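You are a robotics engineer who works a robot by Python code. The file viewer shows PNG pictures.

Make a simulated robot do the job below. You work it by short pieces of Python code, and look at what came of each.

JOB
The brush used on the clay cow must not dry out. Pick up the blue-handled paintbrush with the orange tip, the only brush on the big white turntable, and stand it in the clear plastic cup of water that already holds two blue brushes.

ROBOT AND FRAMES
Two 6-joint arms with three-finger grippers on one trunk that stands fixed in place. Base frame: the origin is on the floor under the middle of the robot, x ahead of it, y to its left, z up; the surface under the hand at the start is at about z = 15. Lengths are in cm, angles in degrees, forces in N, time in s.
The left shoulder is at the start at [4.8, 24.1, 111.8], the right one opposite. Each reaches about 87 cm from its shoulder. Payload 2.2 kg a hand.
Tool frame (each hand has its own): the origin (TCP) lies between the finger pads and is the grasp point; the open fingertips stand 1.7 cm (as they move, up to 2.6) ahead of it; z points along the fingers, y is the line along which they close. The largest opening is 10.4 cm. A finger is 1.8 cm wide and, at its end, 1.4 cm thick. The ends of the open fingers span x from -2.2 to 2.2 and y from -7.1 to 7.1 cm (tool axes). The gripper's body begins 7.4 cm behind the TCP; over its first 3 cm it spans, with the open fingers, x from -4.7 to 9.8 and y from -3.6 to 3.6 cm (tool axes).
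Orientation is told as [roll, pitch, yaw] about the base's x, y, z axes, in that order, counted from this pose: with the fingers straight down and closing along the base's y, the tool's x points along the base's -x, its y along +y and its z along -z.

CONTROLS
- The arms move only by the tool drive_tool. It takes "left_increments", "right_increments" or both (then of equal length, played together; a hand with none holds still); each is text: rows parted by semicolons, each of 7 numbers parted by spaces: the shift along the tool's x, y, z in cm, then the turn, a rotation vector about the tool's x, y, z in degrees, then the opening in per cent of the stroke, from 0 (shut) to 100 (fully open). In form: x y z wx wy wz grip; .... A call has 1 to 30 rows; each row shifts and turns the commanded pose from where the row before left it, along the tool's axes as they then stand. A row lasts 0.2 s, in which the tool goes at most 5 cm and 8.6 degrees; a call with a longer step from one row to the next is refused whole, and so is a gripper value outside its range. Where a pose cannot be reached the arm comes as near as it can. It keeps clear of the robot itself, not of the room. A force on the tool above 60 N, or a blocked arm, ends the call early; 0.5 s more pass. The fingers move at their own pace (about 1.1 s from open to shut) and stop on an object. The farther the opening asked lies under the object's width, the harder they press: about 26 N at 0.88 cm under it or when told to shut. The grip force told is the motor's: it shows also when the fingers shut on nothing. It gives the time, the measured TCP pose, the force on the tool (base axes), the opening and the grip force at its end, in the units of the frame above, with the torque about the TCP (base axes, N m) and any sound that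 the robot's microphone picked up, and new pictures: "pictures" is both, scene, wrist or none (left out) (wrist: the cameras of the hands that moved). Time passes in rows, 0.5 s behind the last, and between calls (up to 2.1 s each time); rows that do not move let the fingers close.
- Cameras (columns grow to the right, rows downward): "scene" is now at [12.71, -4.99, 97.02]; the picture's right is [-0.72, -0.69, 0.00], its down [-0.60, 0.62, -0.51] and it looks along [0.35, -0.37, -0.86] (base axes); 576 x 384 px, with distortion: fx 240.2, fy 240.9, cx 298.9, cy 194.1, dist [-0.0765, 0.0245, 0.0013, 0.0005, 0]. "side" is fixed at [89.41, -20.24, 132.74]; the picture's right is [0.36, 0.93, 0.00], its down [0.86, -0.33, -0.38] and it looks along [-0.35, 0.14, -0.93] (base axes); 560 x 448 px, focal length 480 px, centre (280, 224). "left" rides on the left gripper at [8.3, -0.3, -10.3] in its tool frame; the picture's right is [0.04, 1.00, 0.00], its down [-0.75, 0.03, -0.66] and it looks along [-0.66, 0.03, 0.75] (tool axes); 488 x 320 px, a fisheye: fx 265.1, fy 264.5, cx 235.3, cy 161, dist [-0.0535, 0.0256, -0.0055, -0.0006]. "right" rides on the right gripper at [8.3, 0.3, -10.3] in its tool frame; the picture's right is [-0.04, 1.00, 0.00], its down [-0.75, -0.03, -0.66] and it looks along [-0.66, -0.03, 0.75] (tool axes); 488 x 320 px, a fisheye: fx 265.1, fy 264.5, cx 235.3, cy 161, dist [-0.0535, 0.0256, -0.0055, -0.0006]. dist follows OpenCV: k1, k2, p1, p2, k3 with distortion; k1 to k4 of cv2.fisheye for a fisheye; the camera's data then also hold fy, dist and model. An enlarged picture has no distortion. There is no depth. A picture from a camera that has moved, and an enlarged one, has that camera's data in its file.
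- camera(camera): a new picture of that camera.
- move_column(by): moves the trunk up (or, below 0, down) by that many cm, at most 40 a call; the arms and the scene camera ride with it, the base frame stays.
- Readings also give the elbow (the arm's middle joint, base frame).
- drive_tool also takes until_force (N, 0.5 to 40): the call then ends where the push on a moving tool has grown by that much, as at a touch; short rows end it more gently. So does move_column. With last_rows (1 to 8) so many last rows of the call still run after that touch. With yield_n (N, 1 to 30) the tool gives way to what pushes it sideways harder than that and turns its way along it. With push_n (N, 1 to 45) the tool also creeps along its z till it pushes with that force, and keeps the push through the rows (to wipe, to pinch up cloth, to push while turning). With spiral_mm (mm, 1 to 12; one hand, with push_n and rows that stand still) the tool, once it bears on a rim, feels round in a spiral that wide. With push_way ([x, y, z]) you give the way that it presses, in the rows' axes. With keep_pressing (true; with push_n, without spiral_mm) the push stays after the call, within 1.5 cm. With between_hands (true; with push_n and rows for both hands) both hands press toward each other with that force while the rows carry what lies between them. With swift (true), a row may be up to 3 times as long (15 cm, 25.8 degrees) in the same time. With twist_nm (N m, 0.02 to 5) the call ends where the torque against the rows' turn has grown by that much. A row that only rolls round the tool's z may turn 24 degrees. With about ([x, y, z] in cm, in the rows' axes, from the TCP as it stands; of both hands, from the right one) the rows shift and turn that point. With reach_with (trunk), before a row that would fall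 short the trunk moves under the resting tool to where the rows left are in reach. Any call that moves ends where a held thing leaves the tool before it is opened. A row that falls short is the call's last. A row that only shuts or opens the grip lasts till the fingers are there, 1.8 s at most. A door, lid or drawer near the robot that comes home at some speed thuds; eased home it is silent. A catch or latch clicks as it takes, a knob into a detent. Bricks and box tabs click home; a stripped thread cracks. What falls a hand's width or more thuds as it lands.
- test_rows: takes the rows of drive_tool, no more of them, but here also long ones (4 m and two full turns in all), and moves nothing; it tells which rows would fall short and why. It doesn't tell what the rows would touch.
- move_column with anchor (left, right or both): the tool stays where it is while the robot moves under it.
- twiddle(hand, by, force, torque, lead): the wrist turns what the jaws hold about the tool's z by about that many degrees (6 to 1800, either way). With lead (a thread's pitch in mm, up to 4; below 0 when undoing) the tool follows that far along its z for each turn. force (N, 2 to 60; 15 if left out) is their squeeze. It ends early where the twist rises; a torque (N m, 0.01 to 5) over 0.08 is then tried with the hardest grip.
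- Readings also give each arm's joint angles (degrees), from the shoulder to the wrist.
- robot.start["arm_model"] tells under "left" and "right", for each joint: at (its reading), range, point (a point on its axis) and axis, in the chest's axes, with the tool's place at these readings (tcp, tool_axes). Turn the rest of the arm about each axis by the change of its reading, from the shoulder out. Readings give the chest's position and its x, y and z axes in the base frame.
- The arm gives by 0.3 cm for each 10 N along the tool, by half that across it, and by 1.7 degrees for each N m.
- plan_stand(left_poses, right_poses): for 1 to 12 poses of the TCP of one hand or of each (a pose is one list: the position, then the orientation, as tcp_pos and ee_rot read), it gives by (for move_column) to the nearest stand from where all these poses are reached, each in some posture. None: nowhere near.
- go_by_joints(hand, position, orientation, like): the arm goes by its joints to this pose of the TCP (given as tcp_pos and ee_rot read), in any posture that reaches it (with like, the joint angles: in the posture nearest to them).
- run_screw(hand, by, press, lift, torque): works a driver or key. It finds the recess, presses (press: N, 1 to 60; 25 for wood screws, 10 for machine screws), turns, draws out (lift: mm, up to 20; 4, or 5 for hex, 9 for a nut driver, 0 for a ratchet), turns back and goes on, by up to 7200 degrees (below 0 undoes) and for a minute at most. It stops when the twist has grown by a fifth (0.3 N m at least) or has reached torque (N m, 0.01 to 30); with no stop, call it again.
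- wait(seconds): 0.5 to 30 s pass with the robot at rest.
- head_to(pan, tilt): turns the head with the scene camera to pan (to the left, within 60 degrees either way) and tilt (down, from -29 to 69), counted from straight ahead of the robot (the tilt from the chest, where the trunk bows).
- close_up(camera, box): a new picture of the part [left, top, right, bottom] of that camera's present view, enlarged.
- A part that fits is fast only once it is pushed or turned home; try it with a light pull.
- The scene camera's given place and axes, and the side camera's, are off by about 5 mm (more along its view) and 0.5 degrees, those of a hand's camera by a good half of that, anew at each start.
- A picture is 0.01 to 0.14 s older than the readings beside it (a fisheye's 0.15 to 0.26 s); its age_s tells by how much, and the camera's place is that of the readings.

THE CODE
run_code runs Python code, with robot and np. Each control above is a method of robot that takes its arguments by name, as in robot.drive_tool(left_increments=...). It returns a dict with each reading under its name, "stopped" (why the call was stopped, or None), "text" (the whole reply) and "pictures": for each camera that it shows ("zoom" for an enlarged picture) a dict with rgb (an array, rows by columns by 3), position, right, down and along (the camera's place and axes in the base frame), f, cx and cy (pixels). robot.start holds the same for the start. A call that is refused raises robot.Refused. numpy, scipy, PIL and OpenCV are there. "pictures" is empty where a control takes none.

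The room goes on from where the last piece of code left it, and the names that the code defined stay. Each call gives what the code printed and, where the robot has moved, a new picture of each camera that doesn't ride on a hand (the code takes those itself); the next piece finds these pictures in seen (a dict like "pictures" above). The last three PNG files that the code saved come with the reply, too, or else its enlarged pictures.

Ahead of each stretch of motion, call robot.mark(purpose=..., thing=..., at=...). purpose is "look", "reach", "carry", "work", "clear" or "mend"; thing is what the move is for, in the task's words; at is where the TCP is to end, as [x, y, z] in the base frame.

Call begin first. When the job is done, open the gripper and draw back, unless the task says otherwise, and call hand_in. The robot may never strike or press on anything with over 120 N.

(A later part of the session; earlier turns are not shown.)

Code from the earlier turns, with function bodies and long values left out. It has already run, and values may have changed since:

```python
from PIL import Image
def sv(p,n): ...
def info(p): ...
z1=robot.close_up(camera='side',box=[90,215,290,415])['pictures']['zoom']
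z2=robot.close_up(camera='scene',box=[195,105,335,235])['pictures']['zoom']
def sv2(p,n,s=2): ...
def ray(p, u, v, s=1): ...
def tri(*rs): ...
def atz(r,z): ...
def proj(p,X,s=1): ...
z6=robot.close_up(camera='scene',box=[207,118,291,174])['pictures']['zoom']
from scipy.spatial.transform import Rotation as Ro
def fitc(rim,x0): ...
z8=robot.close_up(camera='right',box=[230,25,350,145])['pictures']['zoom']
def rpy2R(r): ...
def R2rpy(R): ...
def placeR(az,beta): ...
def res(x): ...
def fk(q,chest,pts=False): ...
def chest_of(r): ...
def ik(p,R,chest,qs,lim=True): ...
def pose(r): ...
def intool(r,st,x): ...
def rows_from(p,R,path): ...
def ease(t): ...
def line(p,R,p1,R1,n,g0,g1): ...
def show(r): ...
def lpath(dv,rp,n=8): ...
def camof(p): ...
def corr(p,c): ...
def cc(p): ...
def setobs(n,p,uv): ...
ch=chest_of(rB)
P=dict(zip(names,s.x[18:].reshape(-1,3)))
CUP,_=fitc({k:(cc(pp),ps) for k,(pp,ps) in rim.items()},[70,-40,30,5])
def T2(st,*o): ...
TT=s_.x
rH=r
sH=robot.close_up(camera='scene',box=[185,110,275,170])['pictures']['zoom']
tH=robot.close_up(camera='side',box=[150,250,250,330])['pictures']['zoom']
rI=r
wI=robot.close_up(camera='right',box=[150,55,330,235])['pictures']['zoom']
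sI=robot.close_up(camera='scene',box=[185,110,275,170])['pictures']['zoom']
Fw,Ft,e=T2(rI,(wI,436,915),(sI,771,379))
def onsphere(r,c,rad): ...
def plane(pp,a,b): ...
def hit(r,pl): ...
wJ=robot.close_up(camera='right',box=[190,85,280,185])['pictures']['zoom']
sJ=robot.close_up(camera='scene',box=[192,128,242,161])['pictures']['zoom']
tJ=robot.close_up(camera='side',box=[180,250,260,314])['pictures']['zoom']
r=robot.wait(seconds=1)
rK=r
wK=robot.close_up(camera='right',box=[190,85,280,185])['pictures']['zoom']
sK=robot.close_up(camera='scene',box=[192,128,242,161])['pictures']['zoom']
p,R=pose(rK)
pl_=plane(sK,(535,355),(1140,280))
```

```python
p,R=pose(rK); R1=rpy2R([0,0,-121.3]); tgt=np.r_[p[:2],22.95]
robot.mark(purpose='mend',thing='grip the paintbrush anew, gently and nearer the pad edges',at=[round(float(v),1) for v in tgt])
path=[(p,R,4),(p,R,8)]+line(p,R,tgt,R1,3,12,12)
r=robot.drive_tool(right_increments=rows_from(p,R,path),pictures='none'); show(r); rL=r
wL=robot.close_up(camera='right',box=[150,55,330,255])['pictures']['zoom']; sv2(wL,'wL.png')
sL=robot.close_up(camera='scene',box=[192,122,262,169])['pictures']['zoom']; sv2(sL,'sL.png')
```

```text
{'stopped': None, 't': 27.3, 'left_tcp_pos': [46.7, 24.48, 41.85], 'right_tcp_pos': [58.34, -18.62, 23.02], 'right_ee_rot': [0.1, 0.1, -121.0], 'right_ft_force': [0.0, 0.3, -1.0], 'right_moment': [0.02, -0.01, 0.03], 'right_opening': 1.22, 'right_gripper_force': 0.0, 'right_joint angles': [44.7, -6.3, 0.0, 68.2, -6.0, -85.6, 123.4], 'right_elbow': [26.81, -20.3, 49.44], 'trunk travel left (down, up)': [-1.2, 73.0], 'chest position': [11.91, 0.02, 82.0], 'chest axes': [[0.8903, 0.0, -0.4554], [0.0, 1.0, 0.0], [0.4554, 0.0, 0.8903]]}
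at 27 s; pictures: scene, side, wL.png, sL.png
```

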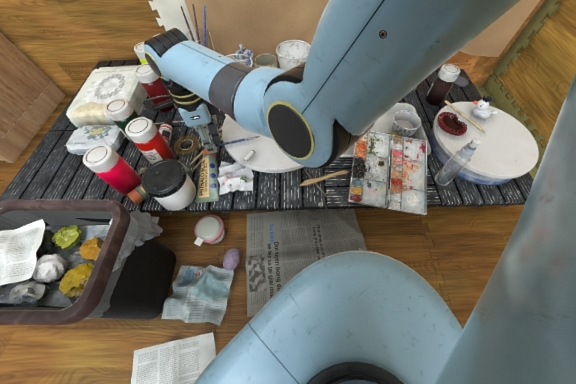

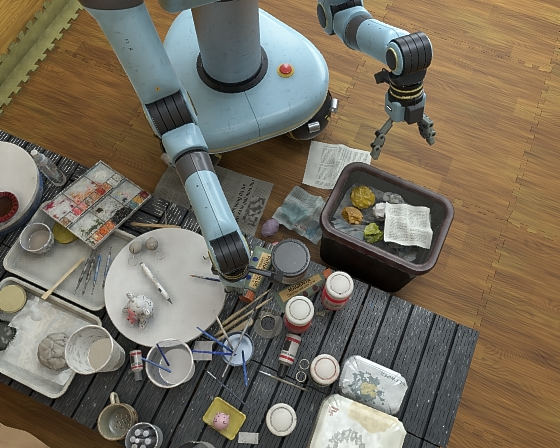

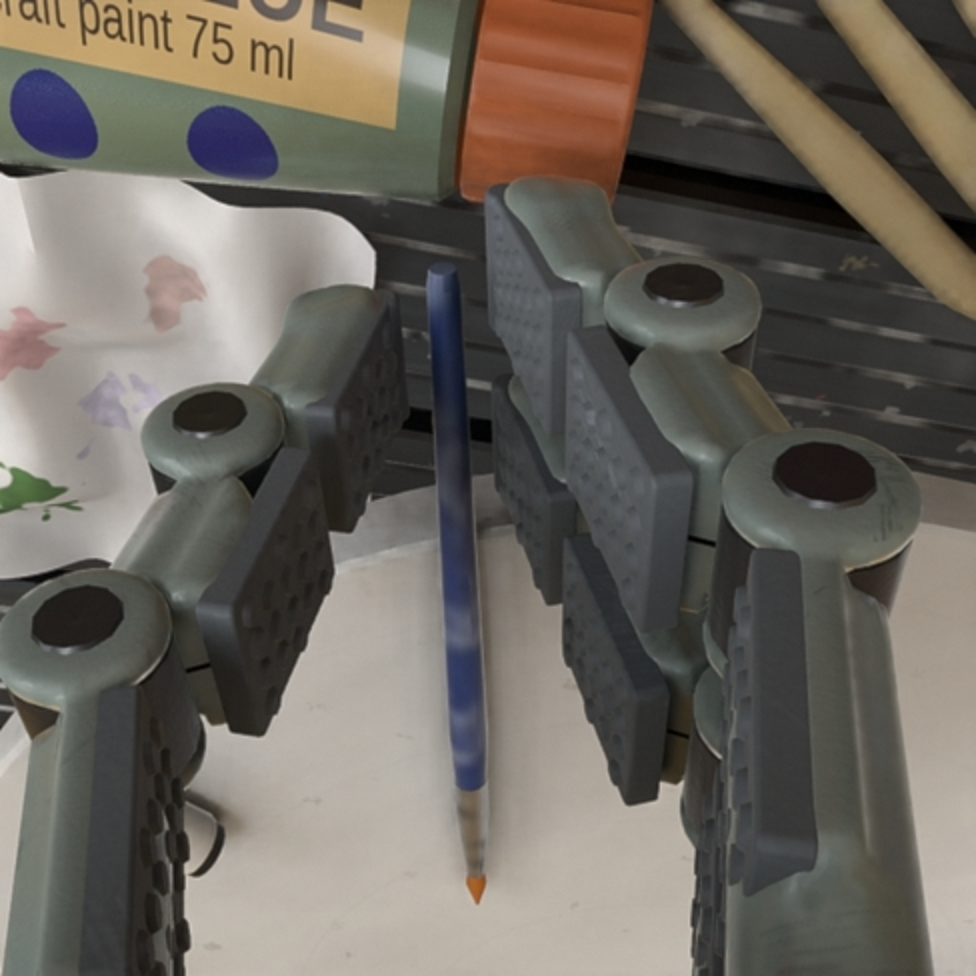

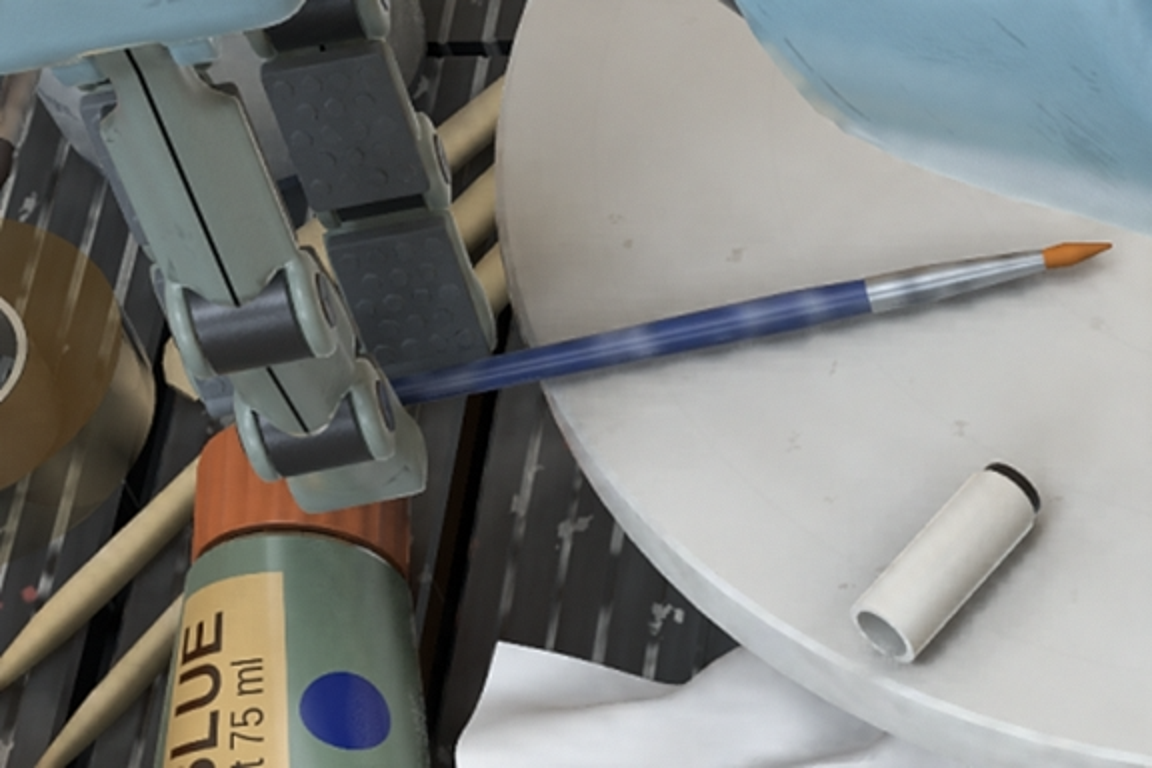

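```python
p,R=pose(rL); pl_=plane(sL,(400,391),(868,296))
for uv in [(442,269),(449,400),(456,520),(470,788)]:
    X=hit(ray(cc(wL),*uv,2),pl_); print(uv,X.round(2),(R.T@(X-p)).round(2))
print('far corner',T2(rL,(wL,495,485),(sL,491,350)))
GR=2.0
r=robot.drive_tool(right_increments='; '.join('0 0 0 0 0 0 %.1f'%g for g in (8.7,5.4,GR,GR,GR)),pictures='none'); show(r); rM=r
wM=robot.close_up(camera='right',box=[150,55,330,255])['pictures']['zoom']; sv2(wM,'wM.png')
sM=robot.close_up(camera='scene',box=[192,122,262,169])['pictures']['zoom']; sv2(sM,'sM.png')
```

```text
(442, 269) [ 59.1  -17.27  21.29] [ 1.55 -0.04  1.74]
(449, 400) [ 58.15 -18.84  21.31] [-0.29 -0.05  1.71]
(456, 520) [ 57.12 -20.55  21.33] [-2.29 -0.05  1.69]
(470, 788) [ 53.99 -25.7   21.4 ] [-8.32 -0.09  1.6 ]
far corner (array([ 57.74, -20.8 ,  20.94]), array([-2.18,  0.6 ,  2.08]), [0.17, 0.17])
{'stopped': None, 't': 28.9, 'left_tcp_pos': [46.71, 24.48, 41.85], 'right_tcp_pos': [58.35, -18.62, 23.01], 'right_ee_rot': [0.0, 0.1, -121.0], 'right_ft_force': [0.5, -0.5, 0.0], 'right_mean force': [-0.03, -0.12, -0.07], 'right_moment': [0.03, -0.04, -0.01], 'right_opening': 0.8, 'right_gripper_force': 0.0, 'right_joint angles': [44.8, -6.3, 0.0, 68.1, -5.9, -85.7, 123.4], 'right_elbow': [26.79, -20.37, 49.34], 'trunk travel left (down, up)': [-1.2, 73.0], 'chest position': [11.91, 0.02, 82.0], 'chest axes': [[0.8903, 0.0, -0.4554], [0.0, 1.0, 0.0], [0.4554, 0.0, 0.8903]]}
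at 29 s; pictures: scene, side, wM.png, sM.png
```

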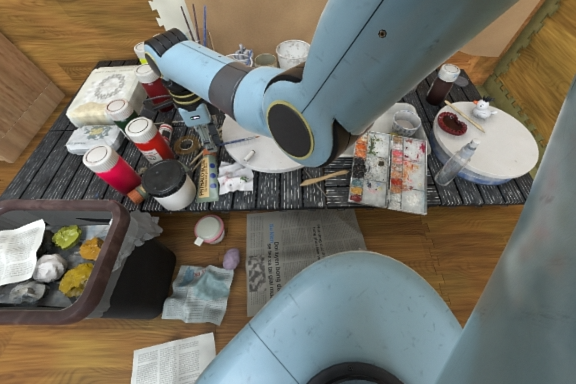

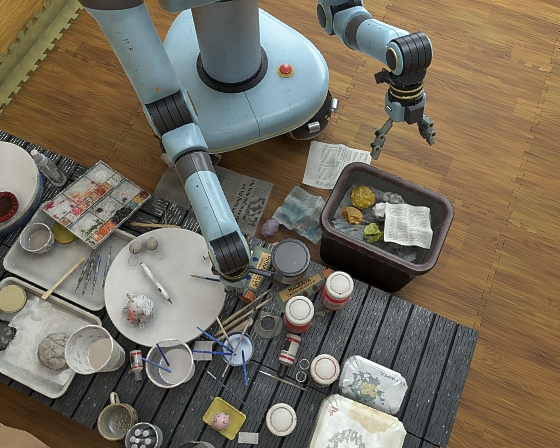

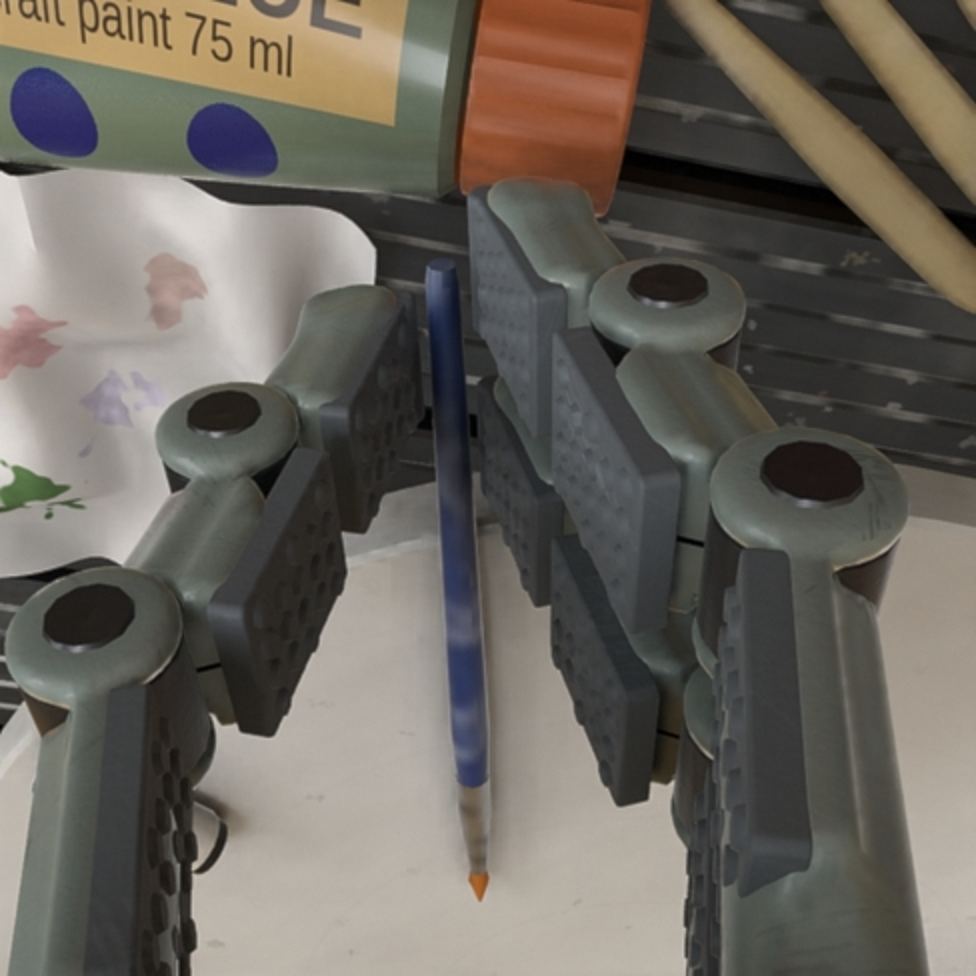

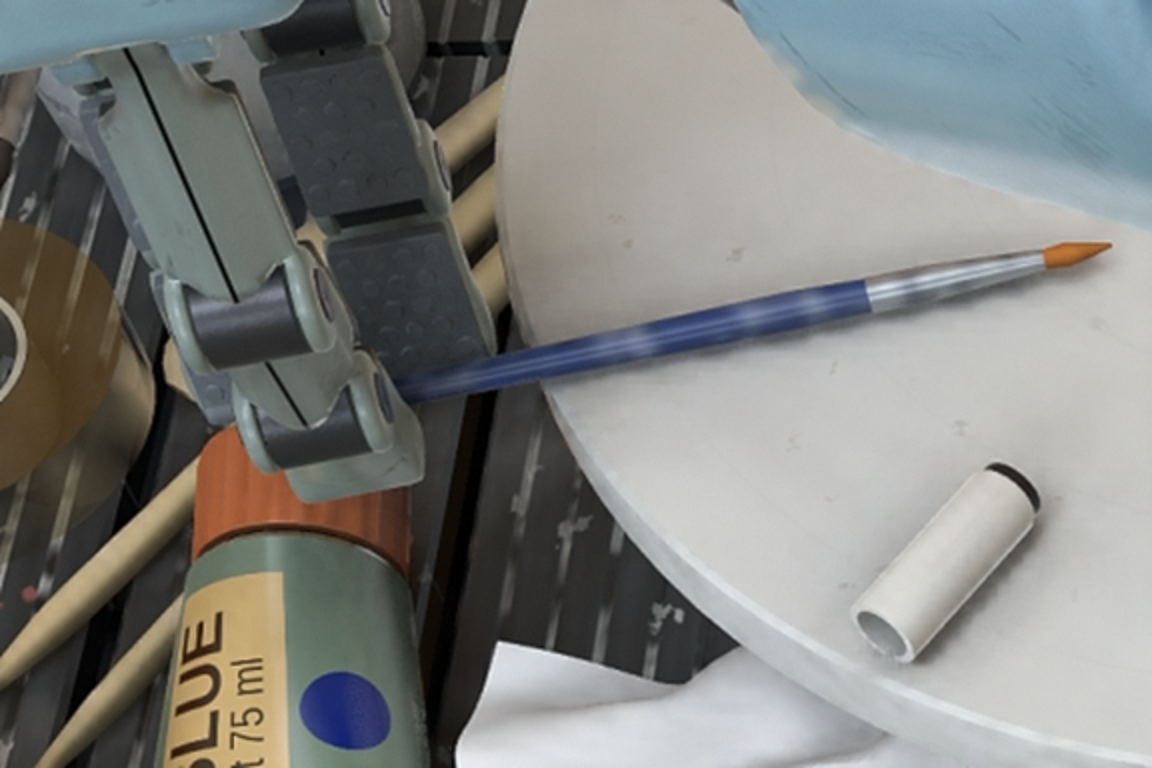

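```python
print(rM['text'][-400:])
r=robot.wait(seconds=0.5); show(r); rM=r
wM=robot.close_up(camera='right',box=[150,55,330,255])['pictures']['zoom']; sv2(wM,'wM.png')
sM=robot.close_up(camera='scene',box=[192,122,262,169])['pictures']['zoom']; sv2(sM,'sM.png')
```

```text
er_force: 0.0
right_joint angles: [44.8, -6.3, 0.0, 68.1, -5.9, -85.7, 123.4]
right_elbow: [26.79, -20.37, 49.34]
right joints allow a turn about the tool's z of: [40.0, -290.0]
trunk travel left (down, up): [-1.2, 73.0]
chest position: [11.91, 0.02, 82.0]
chest axes: [[0.8903, 0.0, -0.4554], [0.0, 1.0, 0.0], [0.4554, 0.0, 0.8903]]
head pan, tilt: [-46.2, 59.4]
stops so far: 1, the hardest at 87 N
{'stopped': None, 't': 29.4, 'left_tcp_pos': [46.71, 24.48, 41.85], 'right_tcp_pos': [58.36, -18.63, 23.06], 'right_ee_rot': [0.0, 0.1, -121.0], 'right_ft_force': [1.2, 0.1, 0.5], 'right_mean force': [0.12, 0.27, 0.1], 'right_moment': [0.01, 0.01, 0.01], 'right_opening': 1.18, 'right_gripper_force': 0.0, 'right_joint angles': [44.8, -6.3, 0.0, 68.1, -5.9, -85.8, 123.4], 'right_elbow': [26.79, -20.37, 49.34], 'trunk travel left (down, up)': [-1.2, 73.0], 'chest position': [11.91, 0.02, 82.0], 'chest axes': [[0.8903, 0.0, -0.4554], [0.0, 1.0, 0.0], [0.4554, 0.0, 0.8903]]}
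at 30 s; pictures: scene, side, wM.png, sM.png
```

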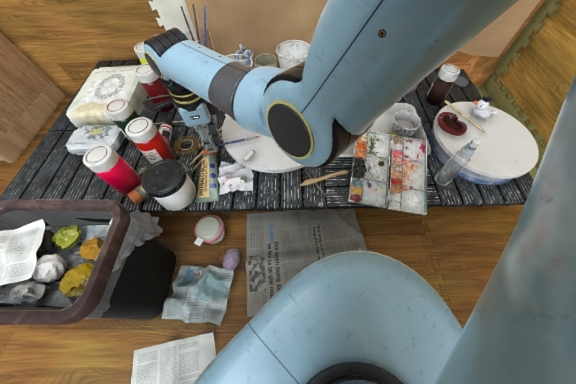

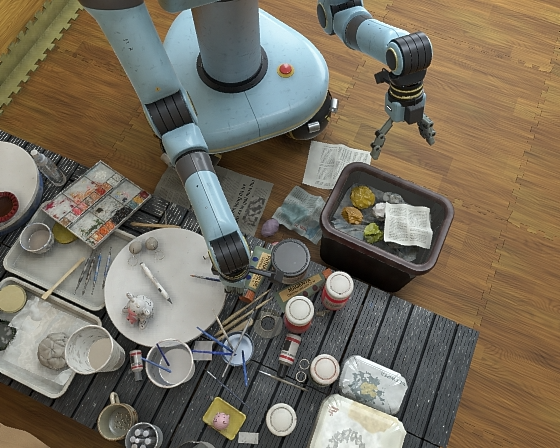

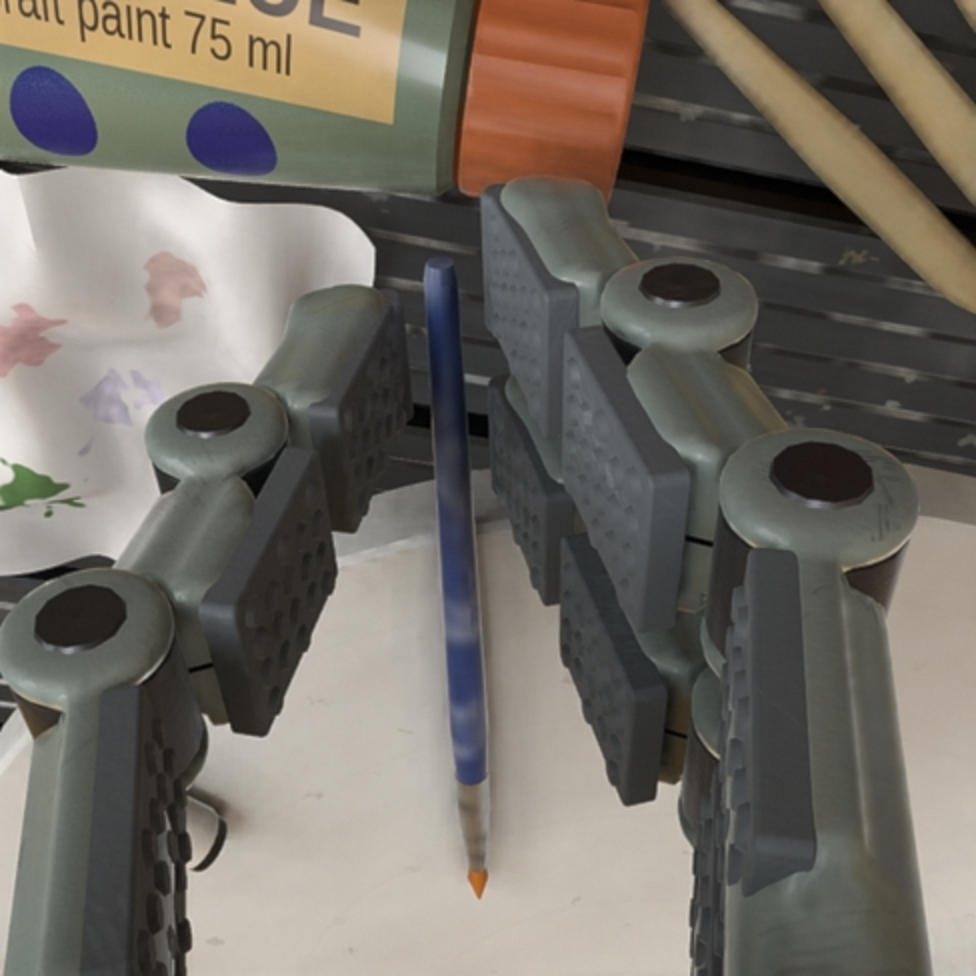

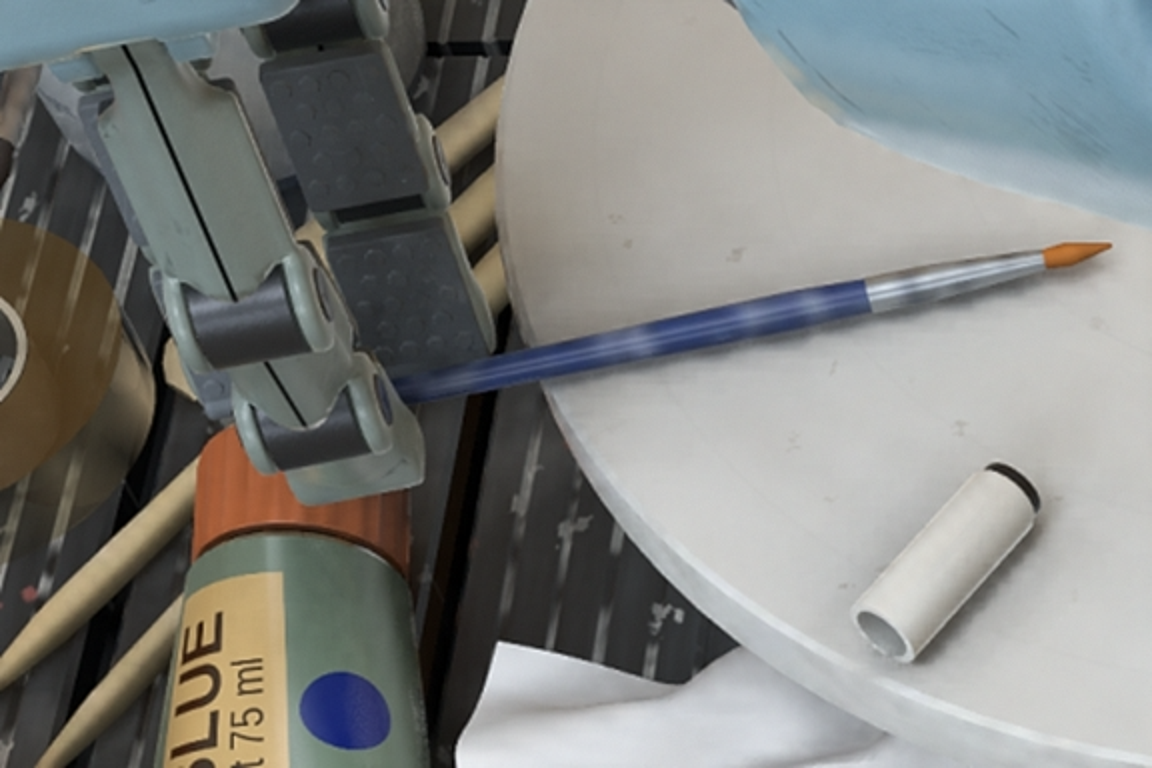

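```python
r=robot.wait(seconds=1.0); show(r); rM=r
wM=robot.close_up(camera='right',box=[150,55,330,255])['pictures']['zoom']; sv2(wM,'wM.png')
sM=robot.close_up(camera='scene',box=[192,122,262,169])['pictures']['zoom']; sv2(sM,'sM.png')
```

```text
{'stopped': None, 't': 30.5, 'left_tcp_pos': [46.71, 24.48, 41.85], 'right_tcp_pos': [58.38, -18.63, 22.99], 'right_ee_rot': [0.0, 0.2, -121.0], 'right_ft_force': [0.1, 0.1, -0.9], 'right_mean force': [-0.04, -0.26, 0.28], 'right_moment': [0.01, 0.0, 0.02], 'right_opening': 0.39, 'right_gripper_force': 7.9, 'right_joint angles': [44.8, -6.3, 0.0, 67.9, -5.9, -85.7, 123.4], 'right_elbow': [26.79, -20.37, 49.34], 'trunk travel left (down, up)': [-1.2, 73.0], 'chest position': [11.91, 0.02, 82.0], 'chest axes': [[0.8903, 0.0, -0.4554], [0.0, 1.0, 0.0], [0.4554, 0.0, 0.8903]]}
at 31 s; pictures: scene, side, wM.png, sM.png
```

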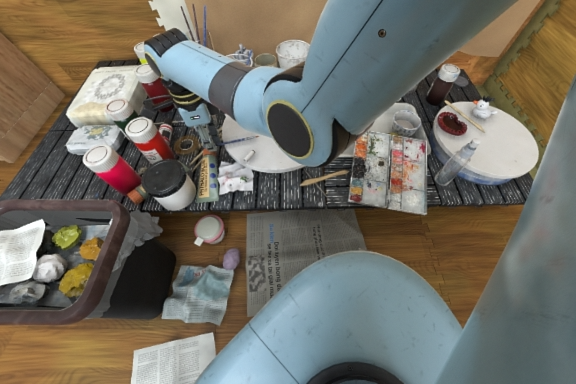

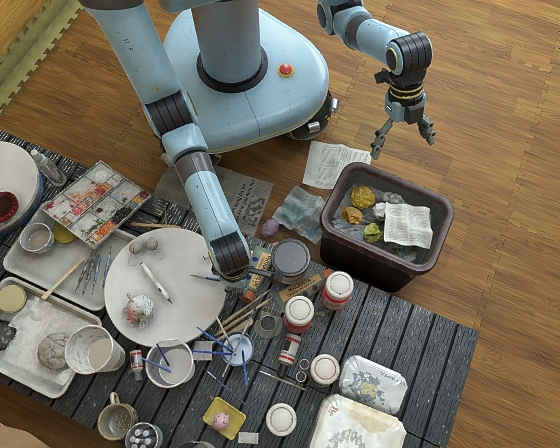

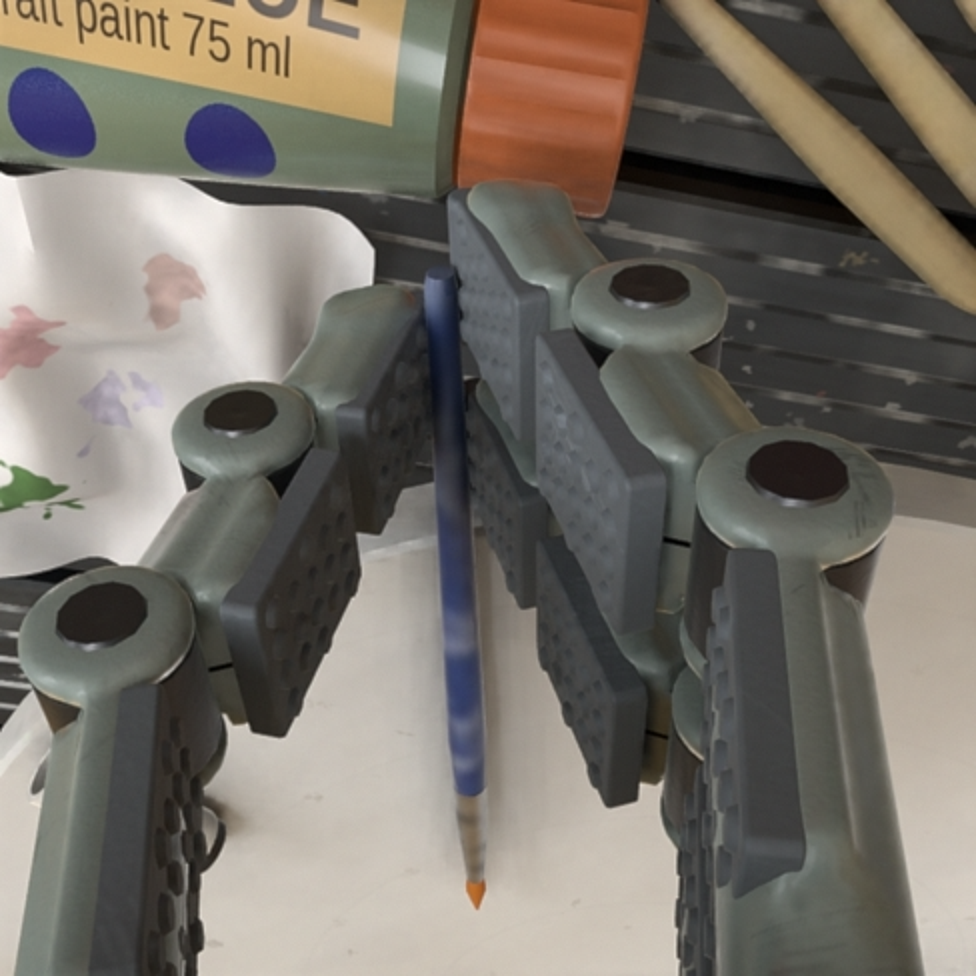

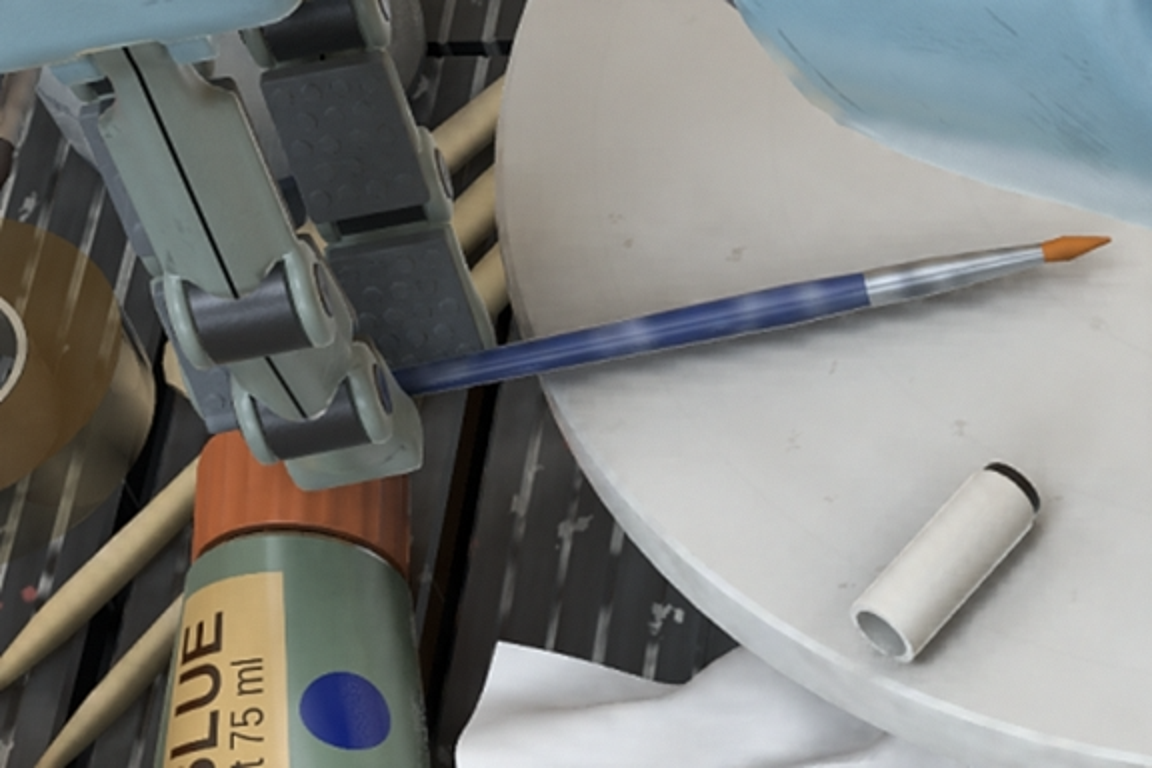

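```python
def bline(w):
    return w
wN0=robot.close_up(camera='right',box=[190,85,280,185])['pictures']['zoom']
r=robot.wait(seconds=2.0); show(r); rN=r
wN=robot.close_up(camera='right',box=[190,85,280,185])['pictures']['zoom']
Image.fromarray(np.hstack([wN0['rgb'],wN['rgb']])).resize((1464,732),Image.BICUBIC).save('wN.png')
sN=robot.close_up(camera='scene',box=[192,122,262,169])['pictures']['zoom']; sv2(sN,'sN.png')
```

```text
{'stopped': None, 't': 32.5, 'left_tcp_pos': [46.71, 24.48, 41.85], 'right_tcp_pos': [58.38, -18.62, 22.99], 'right_ee_rot': [0.0, 0.2, -121.0], 'right_ft_force': [-0.6, 0.7, -0.5], 'right_mean force': [-0.16, -0.31, 0.05], 'right_moment': [0.02, 0.0, 0.03], 'right_opening': 0.39, 'right_gripper_force': 8.5, 'right_joint angles': [44.8, -6.3, 0.0, 67.9, -5.9, -85.7, 123.4], 'right_elbow': [26.79, -20.37, 49.34], 'trunk travel left (down, up)': [-1.2, 73.0], 'chest position': [11.91, 0.02, 82.0], 'chest axes': [[0.8903, 0.0, -0.4554], [0.0, 1.0, 0.0], [0.4554, 0.0, 0.8903]]}
at 33 s; pictures: scene, side, wN.png, sN.png
```

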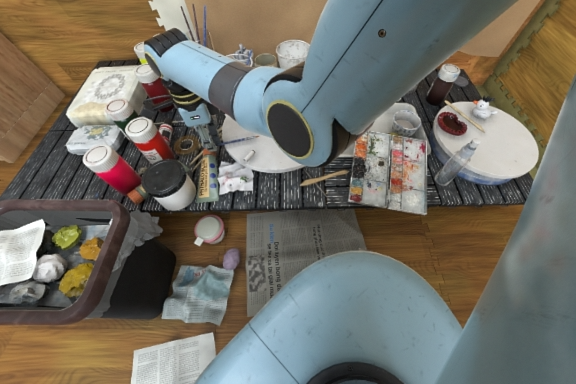

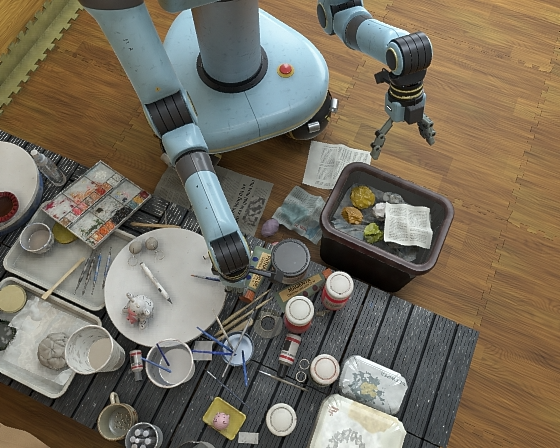

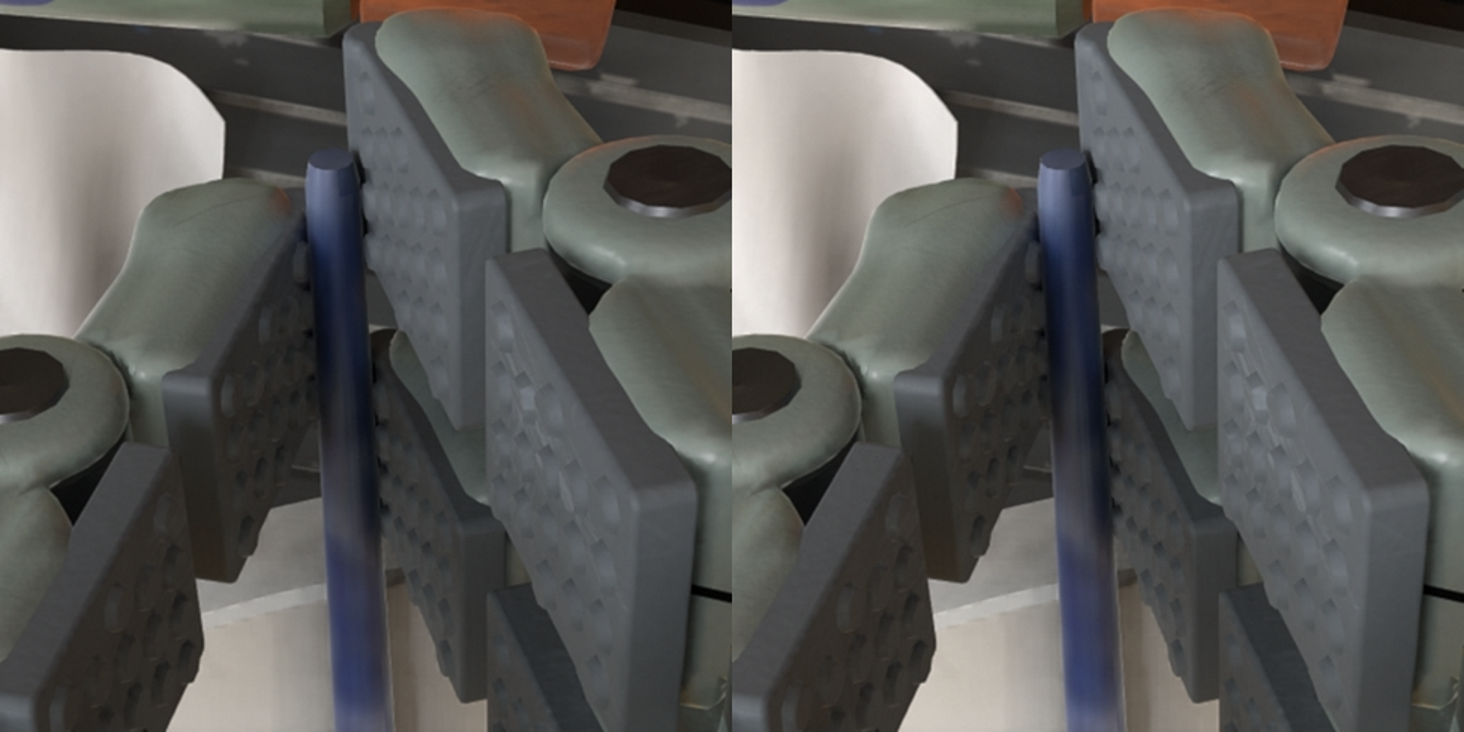

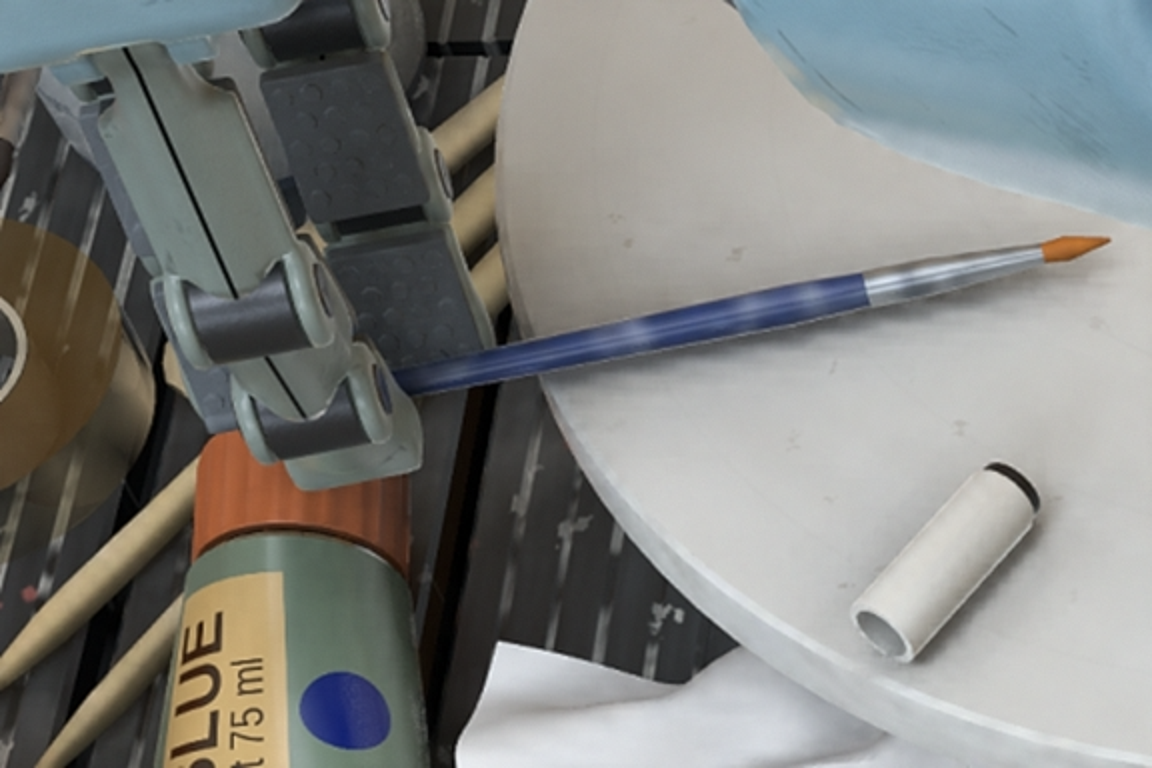

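```python
from scipy.optimize import minimize
bE=np.array([1.55,-0.03,1.55]); bT=np.array([-11.95,-0.15,1.4])
def gpts(op):
    s=(op-0.4)/2; o=[]
    prof=[(0.2+s,2.05),(0.9+s,2.3),(1.55+s,2.15),(2.0+s,0.9),(2.7+.8*s,0.05),(2.97+.8*s,-0.57),(3.1+.7*s,-2),(3.55+.55*s,-2.85),(3.78+.5*s,-3.5),(3.5+.4*s,-4.8),(3.3+.2*s,-6.2),(3.2,-7.4),(1.4,-7.4),(1.55+.2*s,-6),(1.7+.4*s,-4.6),(1.55+.5*s,-3.5),(1.3+.6*s,-2.2),(1+.8*s,-1),(0.8+.8*s,0),(0.5+s,1),(1.2+s,1),(1.9+.8*s,-.5),(2.2+.7*s,-2),(2.7+.5*s,-3.5),(2.6+.4*s,-5),(2.4,-6.3)]
    for y,z in prof:
        w=0.2 if z<0.3 else 0
        for x in(-2.2-w,-1.3,-0.4,0.4,1.3,2.2+w): o.append((x,y,z))
        for x in(-.9-w,0,.9+w): o.append((x,-y,z))
    for z in(-7.4,-9,-11,-13):
        for y in np.linspace(-3.6,3.6,7):
            for x in(-2.8,0,2.8): o.append((x,y,z))
    for z in(-9.5,-11,-12.5,-14.5):
        for y in(-1.9,0,1.9): o.append((-5.0,y,z))
    for z in(-7.4,-12):
        for y in(-1.6,1.9):
            for x in(7,10.5): o.append((x,y,z))
    for z,rr in((-14,4),(-16.5,4.5),(-19,5.5),(-21.2,5.8),(-24,5)):
        for a in np.arange(0,6.28,.5): o.append((rr*np.cos(a),rr*np.sin(a),z))
    return np.array(o)
GP=gpts(1.3); GP0=gpts(0.4)
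def ext(a,b,z): return a+(b-a)*(z-a[2])/(b[2]-a[2])
SEG=[(P['cupA top'],ext(P['cupA top'],P['cupA water'],16)),(P['cupB top'],ext(P['cupB top'],P['cupB water'],16))]
nb=np.array([72.3,-24.5,19.]); SEG+=[(P[k],nb) for k in('n1 top','n2 top','n3 top')]
print(SEG[:2])
wc=tri(ray(cc(z1),52,300),ray(cc(z2),368,66))[0]; cow=tri(ray(cc(z8),65,813,2),ray(cc(z6),1078,520,2))[0]; print('white cup',wc,'cow',cow)
def dseg(X,a,b):
    t=np.clip((X-a)@(b-a)/((b-a)@(b-a)),0,1); return np.linalg.norm(X-a-t[:,None]*(b-a),axis=1)
def dcup(X):
    rz=np.stack([np.hypot(X[:,0]-CUP[0],X[:,1]-CUP[1]),X[:,2]],1)
    return np.minimum(dseg(rz,np.array([3.2,15.6]),np.array([4.6,CUP[2]]))-0.05,np.linalg.norm(rz-[CUP[3],CUP[2]],axis=1)-0.22)
def dcyl(X,c,rad,top):
    return np.hypot(np.maximum(np.hypot(X[:,0]-c[0],X[:,1]-c[1])-rad,0),np.maximum(X[:,2]-top,0))
CYL=[(wc,5.3,wc[2]+.3),(cow,3.5,cow[2]+.5),(TT,14.7,22.4),(P['redcap'],3.1,28.6),(P['pinkcap'],3.1,28.8),(P['lid'],5,24.2)]
tb=np.linspace(0,1,28)[:,None]
def clear(p,R,G=GP,brush=True):
    X=p+G@R.T; B=p+(bE+(bT-bE)*tb)@R.T
    c=[dcup(X).min(),min(dseg(X,*s).min() for s in SEG[:2])-.22,min(dseg(X,*s).min() for s in SEG[2:])-.2,min(dcyl(X,*c).min() for c in CYL)]
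    if brush: c+=[dcup(B).min()-.15,min(dseg(B,*s).min() for s in SEG)-.55]
    return np.array(c)
def PR(az,be,ga): return placeR(az,be)@Ro.from_euler('z',ga,degrees=True).as_matrix()
need=np.array([.55,.8,.8,1.5,.5,.4])
sol={}
for az in(-45,-30,-15,-5,5,15,30,45):
    best=None
    for ga0 in(-15,0,15):
      for be0 in (15,27):
        def un(x): 
            R=PR(az,x[3]*10,x[4]*10); return np.array(x[:3])-R@[0,0,1.5],R
        def obj(x):
            p,R=un(x); return (p+R@bT)[2]
        R_=PR(az,be0,ga0); g0=np.r_[CUP[:2]+R_[:2,0]*6+[0,1],32]
        def con(x):
            p,R=un(x); t=p+R@bT
            return np.r_[clear(p,R)-need,3.3-np.hypot(*(t[:2]-CUP[:2]))]
        o=minimize(obj,np.r_[g0,be0/10,ga0/10],constraints={'type':'ineq','fun':con},method='SLSQP',options={'maxiter':40})
        if con(o.x).min()>-.05 and(best is None or o.fun<best.fun): best=o
    if best is None: print(az,None); continue
    p_,R_=un(best.x); sol[az]=(p_,R_)
    q,e=ik(p_,R_,ch,[36,14,0,67,30,-25,150],lim=False)
    print(az,'grip',best.x[:3].round(1),'be,ga',(best.x[3:]*10).round(0),'tip',(p_+R_@bT).round(1),clear(p_,R_).round(1),q.round(0),round(e,2))
```

```text
[(array([ 68.63652355, -42.34733144,  32.22534661]), array([ 73.63122921, -37.55101555,  16.        ])), (array([ 66.68411644, -38.96165986,  30.57998736]), array([ 73.03949348, -39.56396441,  16.        ]))]
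white cup [ 62.6  -52.52  30.57] cow [ 55.22 -41.91  28.27]
-45 grip [  80.6  -29.7 -944.4] be,ga [5839. 8569.] tip [  69.8  -34.7 -945. ] [934.  934.2 937.3   6.5 959.8 959.8] [ 26.   1.   0.  10.   8.  -5. 144.] 938.71
-30 grip [ 73.  -36.7  30.9] be,ga [16. -2.] tip [ 69.8 -35.3  19.4] [0.5 1.1 2.  6.7 0.6 3.1] [ 40.   2.   0.  62. -82. -28. 270.] 0.0
-15 grip [  67.3  -24.4 -622.6] be,ga [ 3735. -1570.] tip [  70.2  -34.7 -627.9] [616.7 616.9 619.9   1.5 637.5 637.6] [27. -0.  0. 10. -8. -7. 75.] 617.57
-5 grip [ 73.8 -34.7  31.1] be,ga [ 9. -3.] tip [ 71.8 -35.1  19.4] [0.5 0.8 1.4 3.  0.5 2.9] [ 38.   9.   0.  59.   9.  11. 177.] 0.0
5 grip [ 74.2 -35.1  31.2] be,ga [17. -6.] tip [ 70.7 -36.6  19.8] [0.6 0.8 2.2 2.5 0.8 2.2] [ 38.  14.   0.  62.  98. -11.  88.] 0.0
15 grip [ 73.3 -34.   31.2] be,ga [17. -6.] tip [ 70.2 -36.1  19.8] [0.6 0.8 1.8 2.4 0.5 2.3] [ 39.  17.   0.  60. 103. -23.  82.] 0.0
30 grip [ 79.4 -31.9  -0.3] be,ga [121.   3.] tip [ 70.2 -36.3   5.9] [ 9.2  9.9 10.5 10.9  9.6 10.1] [ 68.   2.   0.  11. -13. -42. 156.] 24.14
45 grip [ 71.2 -33.4  31.2] be,ga [21. -2.] tip [ 68.4 -36.6  20. ] [0.5 0.8 1.5 1.5 0.5 0.7] [ 53.  23.   0.  37. 102. -60.  73.] 0.0
at 33 s; pictures: none, as the robot has not moved
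```

```python
def fin(az,be,ga,g): 
    R=PR(az,be,ga); return np.array(g)-R@[0,0,1.5],R
for az,be,ga,g in[(20,15,-4,(73.2,-34.6,31.5)),(20,15,-6,(73.3,-34.8,31.5)),(20,12,-4,(73.2,-34.8,31.6)),(25,15,-4,(73,-34.6,31.6)),(15,15,-5,(73.4,-35,31.5)),(18,15,-5,(73.3,-34.8,31.5))]:
    pf,Rf=fin(az,be,ga,g); print(az,be,ga,g,(pf+Rf@bT).round(1),clear(pf,Rf).round(2),ik(pf,Rf,ch,[39,17,0,60,100,-25,82])[0].round(0))
pf,Rf=fin(18,15,-5,(73.3,-34.8,31.5))
Rh=PR(22,13,-5); ph=np.array([71.7,-35.9,31.6])-Rh@bT; print('hover',ph)
p,R=pose(rN); n=26; w=Ro.from_matrix(R.T@Rh).as_rotvec(); print(np.degrees(np.linalg.norm(w)))
B0,B1,B2,B3=p,p+[0,0,15],ph+[-4,2,4.5],ph
carry=[];q=np.array(rN['right_joint angles'])
for i in range(1,n+1):
    t=ease(i/n); pp=(1-t)**3*B0+3*(1-t)**2*t*B1+3*(1-t)*t*t*B2+t**3*B3
    u=ease(np.clip((i-3)/(n-3),0,1)); RR=R@Ro.from_rotvec(w*u).as_matrix()
    carry.append((pp,RR,GR)); q,e=ik(pp,RR,ch,q)
    Bp=pp+(bE+(bT-bE)*tb)@RR.T
    print(i,pp.round(1),'tip',Bp[-1].round(1),clear(pp,RR,GP0).round(1),round(min(dcyl(Bp,*c).min() for c in CYL),1),q.round(0),round(e,2))
rows=rows_from(p,R,carry); print(robot.test_rows(right_increments=rows)['text'])
```

```text
20 15 -4 (73.2, -34.6, 31.5) [ 70.4 -36.3  20. ] [0.8  0.48 1.95 1.89 1.02 2.55] [ 41.  19.   0.  55. 112. -30.  74.]
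20 15 -6 (73.3, -34.8, 31.5) [ 70.7 -36.9  20. ] [0.72 0.56 1.83 1.88 1.18 1.94] [ 41.  19.   0.  55. 113. -30.  72.]
20 12 -4 (73.2, -34.8, 31.6) [ 71.  -36.3  20. ] [0.89 0.23 1.93 1.15 1.13 2.21] [ 42.  19.   0.  52. 121. -32.  65.]
25 15 -4 (73, -34.6, 31.6) [ 70.4 -36.6  20.1] [0.87 0.74 1.98 1.76 1.16 2.37] [ 43.  21.   0.  52. 113. -37.  72.]
15 15 -5 (73.4, -35, 31.5) [ 70.6 -36.7  20. ] [0.74 0.58 1.96 2.01 1.24 2.2 ] [ 39.  18.   0.  58. 112. -24.  75.]
18 15 -5 (73.3, -34.8, 31.5) [ 70.6 -36.6  20. ] [0.75 0.52 1.91 1.91 1.15 2.25] [ 40.  19.   0.  57. 112. -28.  74.]
hover [ 72.58669754 -34.57960959  43.52708416]
82.24513192520868
1 [ 58.4 -18.6  23.2] tip [ 52.1 -28.8  21.7] [13.6 17.2  4.6  0.4 16.8 10. ] 0.0 [ 45.  -6.   0.  68.  -6. -86. 123.] 0.0
2 [ 58.4 -18.6  23.6] tip [ 52.1 -28.8  22.2] [13.7 17.2  4.5  0.4 16.7  9.7] 0.0 [ 45.  -6.   0.  69.  -6. -87. 123.] 0.0
3 [ 58.4 -18.7  24.4] tip [ 52.1 -28.8  23. ] [13.6 17.2  4.3  0.4 16.6  9.2] 0.5 [ 45.  -6.   0.  71.  -6. -88. 123.] 0.0
4 [ 58.5 -18.8  25.5] tip [ 52.2 -28.9  24. ] [13.4 17.2  4.2  0.9 16.4  8.6] 1.6 [ 44.  -6.   0.  73.  -6. -90. 123.] 0.0
5 [ 58.6 -18.9  26.8] tip [ 52.3 -29.   25.1] [13.2 16.9  4.4  2.1 16.   7.9] 2.7 [ 44.  -6.   0.  76.  -5. -92. 123.] 0.0
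6 [ 58.8 -19.2  28.4] tip [ 52.4 -29.2  26.3] [13.  16.5  4.4  3.6 15.5  7.1] 3.9 [ 43.  -5.   0.  80.  -3. -94. 123.] 0.0
7 [ 59.2 -19.7  30.1] tip [ 52.7 -29.5  27.6] [12.9 16.2  4.4  5.2 14.8  6.5] 5.2 [ 43.  -4.   0.  84.  -1. -95. 124.] 0.0
8 [ 59.6 -20.3  31.9] tip [ 53.1 -29.9  28.8] [12.6 15.8  4.7  7.  14.1  6. ] 6.4 [ 42.  -3.   0.  88.   3. -96. 125.] 0.0
9 [ 60.3 -21.1  33.8] tip [ 53.7 -30.5  30. ] [12.2 15.3  4.6  8.7 13.3  5.8] 7.6 [ 42.  -0.   0.  91.   7. -96. 127.] 0.0
10 [ 61.  -22.1  35.6] tip [ 54.5 -31.1  31. ] [11.8 14.7  5.2 10.5 12.5  6. ] 7.7 [ 41.   3.   0.  94.  12. -95. 129.] 0.0
11 [ 61.9 -23.3  37.4] tip [ 55.4 -31.8  32. ] [11.4 14.1  6.3 12.2 11.6  6.6] 7.3 [ 41.   6.   0.  97.  18. -93. 132.] 0.0
12 [ 62.9 -24.5  39.1] tip [ 56.6 -32.6  32.8] [11.  13.6  7.7 13.8 10.6  7.5] 7.2 [ 41.  10.   0.  98.  24. -90. 134.] 0.0
13 [ 64.  -25.8  40.6] tip [ 57.9 -33.3  33.4] [10.8 13.2  9.2 15.2  9.6  8.4] 7.2 [ 40.  14.   0.  99.  30. -85. 137.] 0.0
14 [ 65.1 -27.2  41.8] tip [ 59.3 -34.1  33.8] [10.9 12.9 10.5 16.5  8.4  8.4] 7.4 [ 40.  18.   0.  99.  35. -79. 139.] 0.0
15 [ 66.2 -28.5  42.9] tip [ 60.9 -34.8  34.1] [11.1 12.7 11.4 17.4  7.2  7.5] 7.7 [ 39.  21.   0.  99.  40. -73. 140.] 0.0
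16 [ 67.3 -29.8  43.7] tip [ 62.4 -35.3  34.2] [11.4 12.7 12.3 17.8  6.   6.1] 8.3 [ 39.  24.   0.  97.  45. -66. 140.] 0.0
17 [ 68.4 -30.9  44.2] tip [ 64.  -35.8  34.1] [11.7 12.8 12.5 17.6  5.   4.9] 9.0 [ 38.  26.   0.  96.  50. -59. 140.] 0.0
18 [ 69.3 -31.9  44.5] tip [ 65.5 -36.1  33.9] [12.  12.8 12.8 17.   4.3  4. ] 9.8 [ 37.  27.   0.  94.  54. -53. 138.] 0.0
19 [ 70.1 -32.7  44.6] tip [ 66.9 -36.2  33.6] [12.1 12.5 13.  16.1  3.9  3.5] 10.6 [ 37.  27.   0.  91.  59. -47. 135.] 0.0
20 [ 70.8 -33.3  44.6] tip [ 68.1 -36.3  33.2] [12.2 12.1 13.1 15.2  3.8  3.5] 10.9 [ 37.  27.   0.  89.  64. -42. 131.] 0.0
21 [ 71.4 -33.8  44.4] tip [ 69.2 -36.3  32.8] [12.1 11.8 13.1 14.3  3.8  3.7] 10.7 [ 36.  27.   0.  86.  69. -38. 127.] 0.0
22 [ 71.8 -34.1  44.2] tip [ 70.1 -36.2  32.4] [11.9 11.4 13.1 13.5  3.9  4.2] 10.6 [ 36.  26.   0.  84.  74. -34. 122.] 0.0
23 [ 72.2 -34.3  43.9] tip [ 70.8 -36.1  32.1] [11.7 10.9 13.  12.9  3.7  4.3] 10.5 [ 37.  26.   0.  82.  79. -32. 117.] 0.0
24 [ 72.4 -34.5  43.7] tip [ 71.3 -36.   31.8] [11.5 10.4 13.  12.5  3.5  4.1] 10.4 [ 37.  25.   0.  81.  83. -30. 113.] 0.0
25 [ 72.5 -34.6  43.6] tip [ 71.6 -35.9  31.7] [11.4 10.  12.9 12.2  3.3  4. ] 10.4 [ 37.  25.   0.  80.  86. -30. 111.] 0.0
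26 [ 72.6 -34.6  43.5] tip [ 71.7 -35.9  31.6] [11.4  9.9 12.9 12.1  3.2  4. ] 10.4 [ 37.  25.   0.  79.  87. -29. 110.] 0.0
every row is in reach
at 33 s; pictures: scene, side
```

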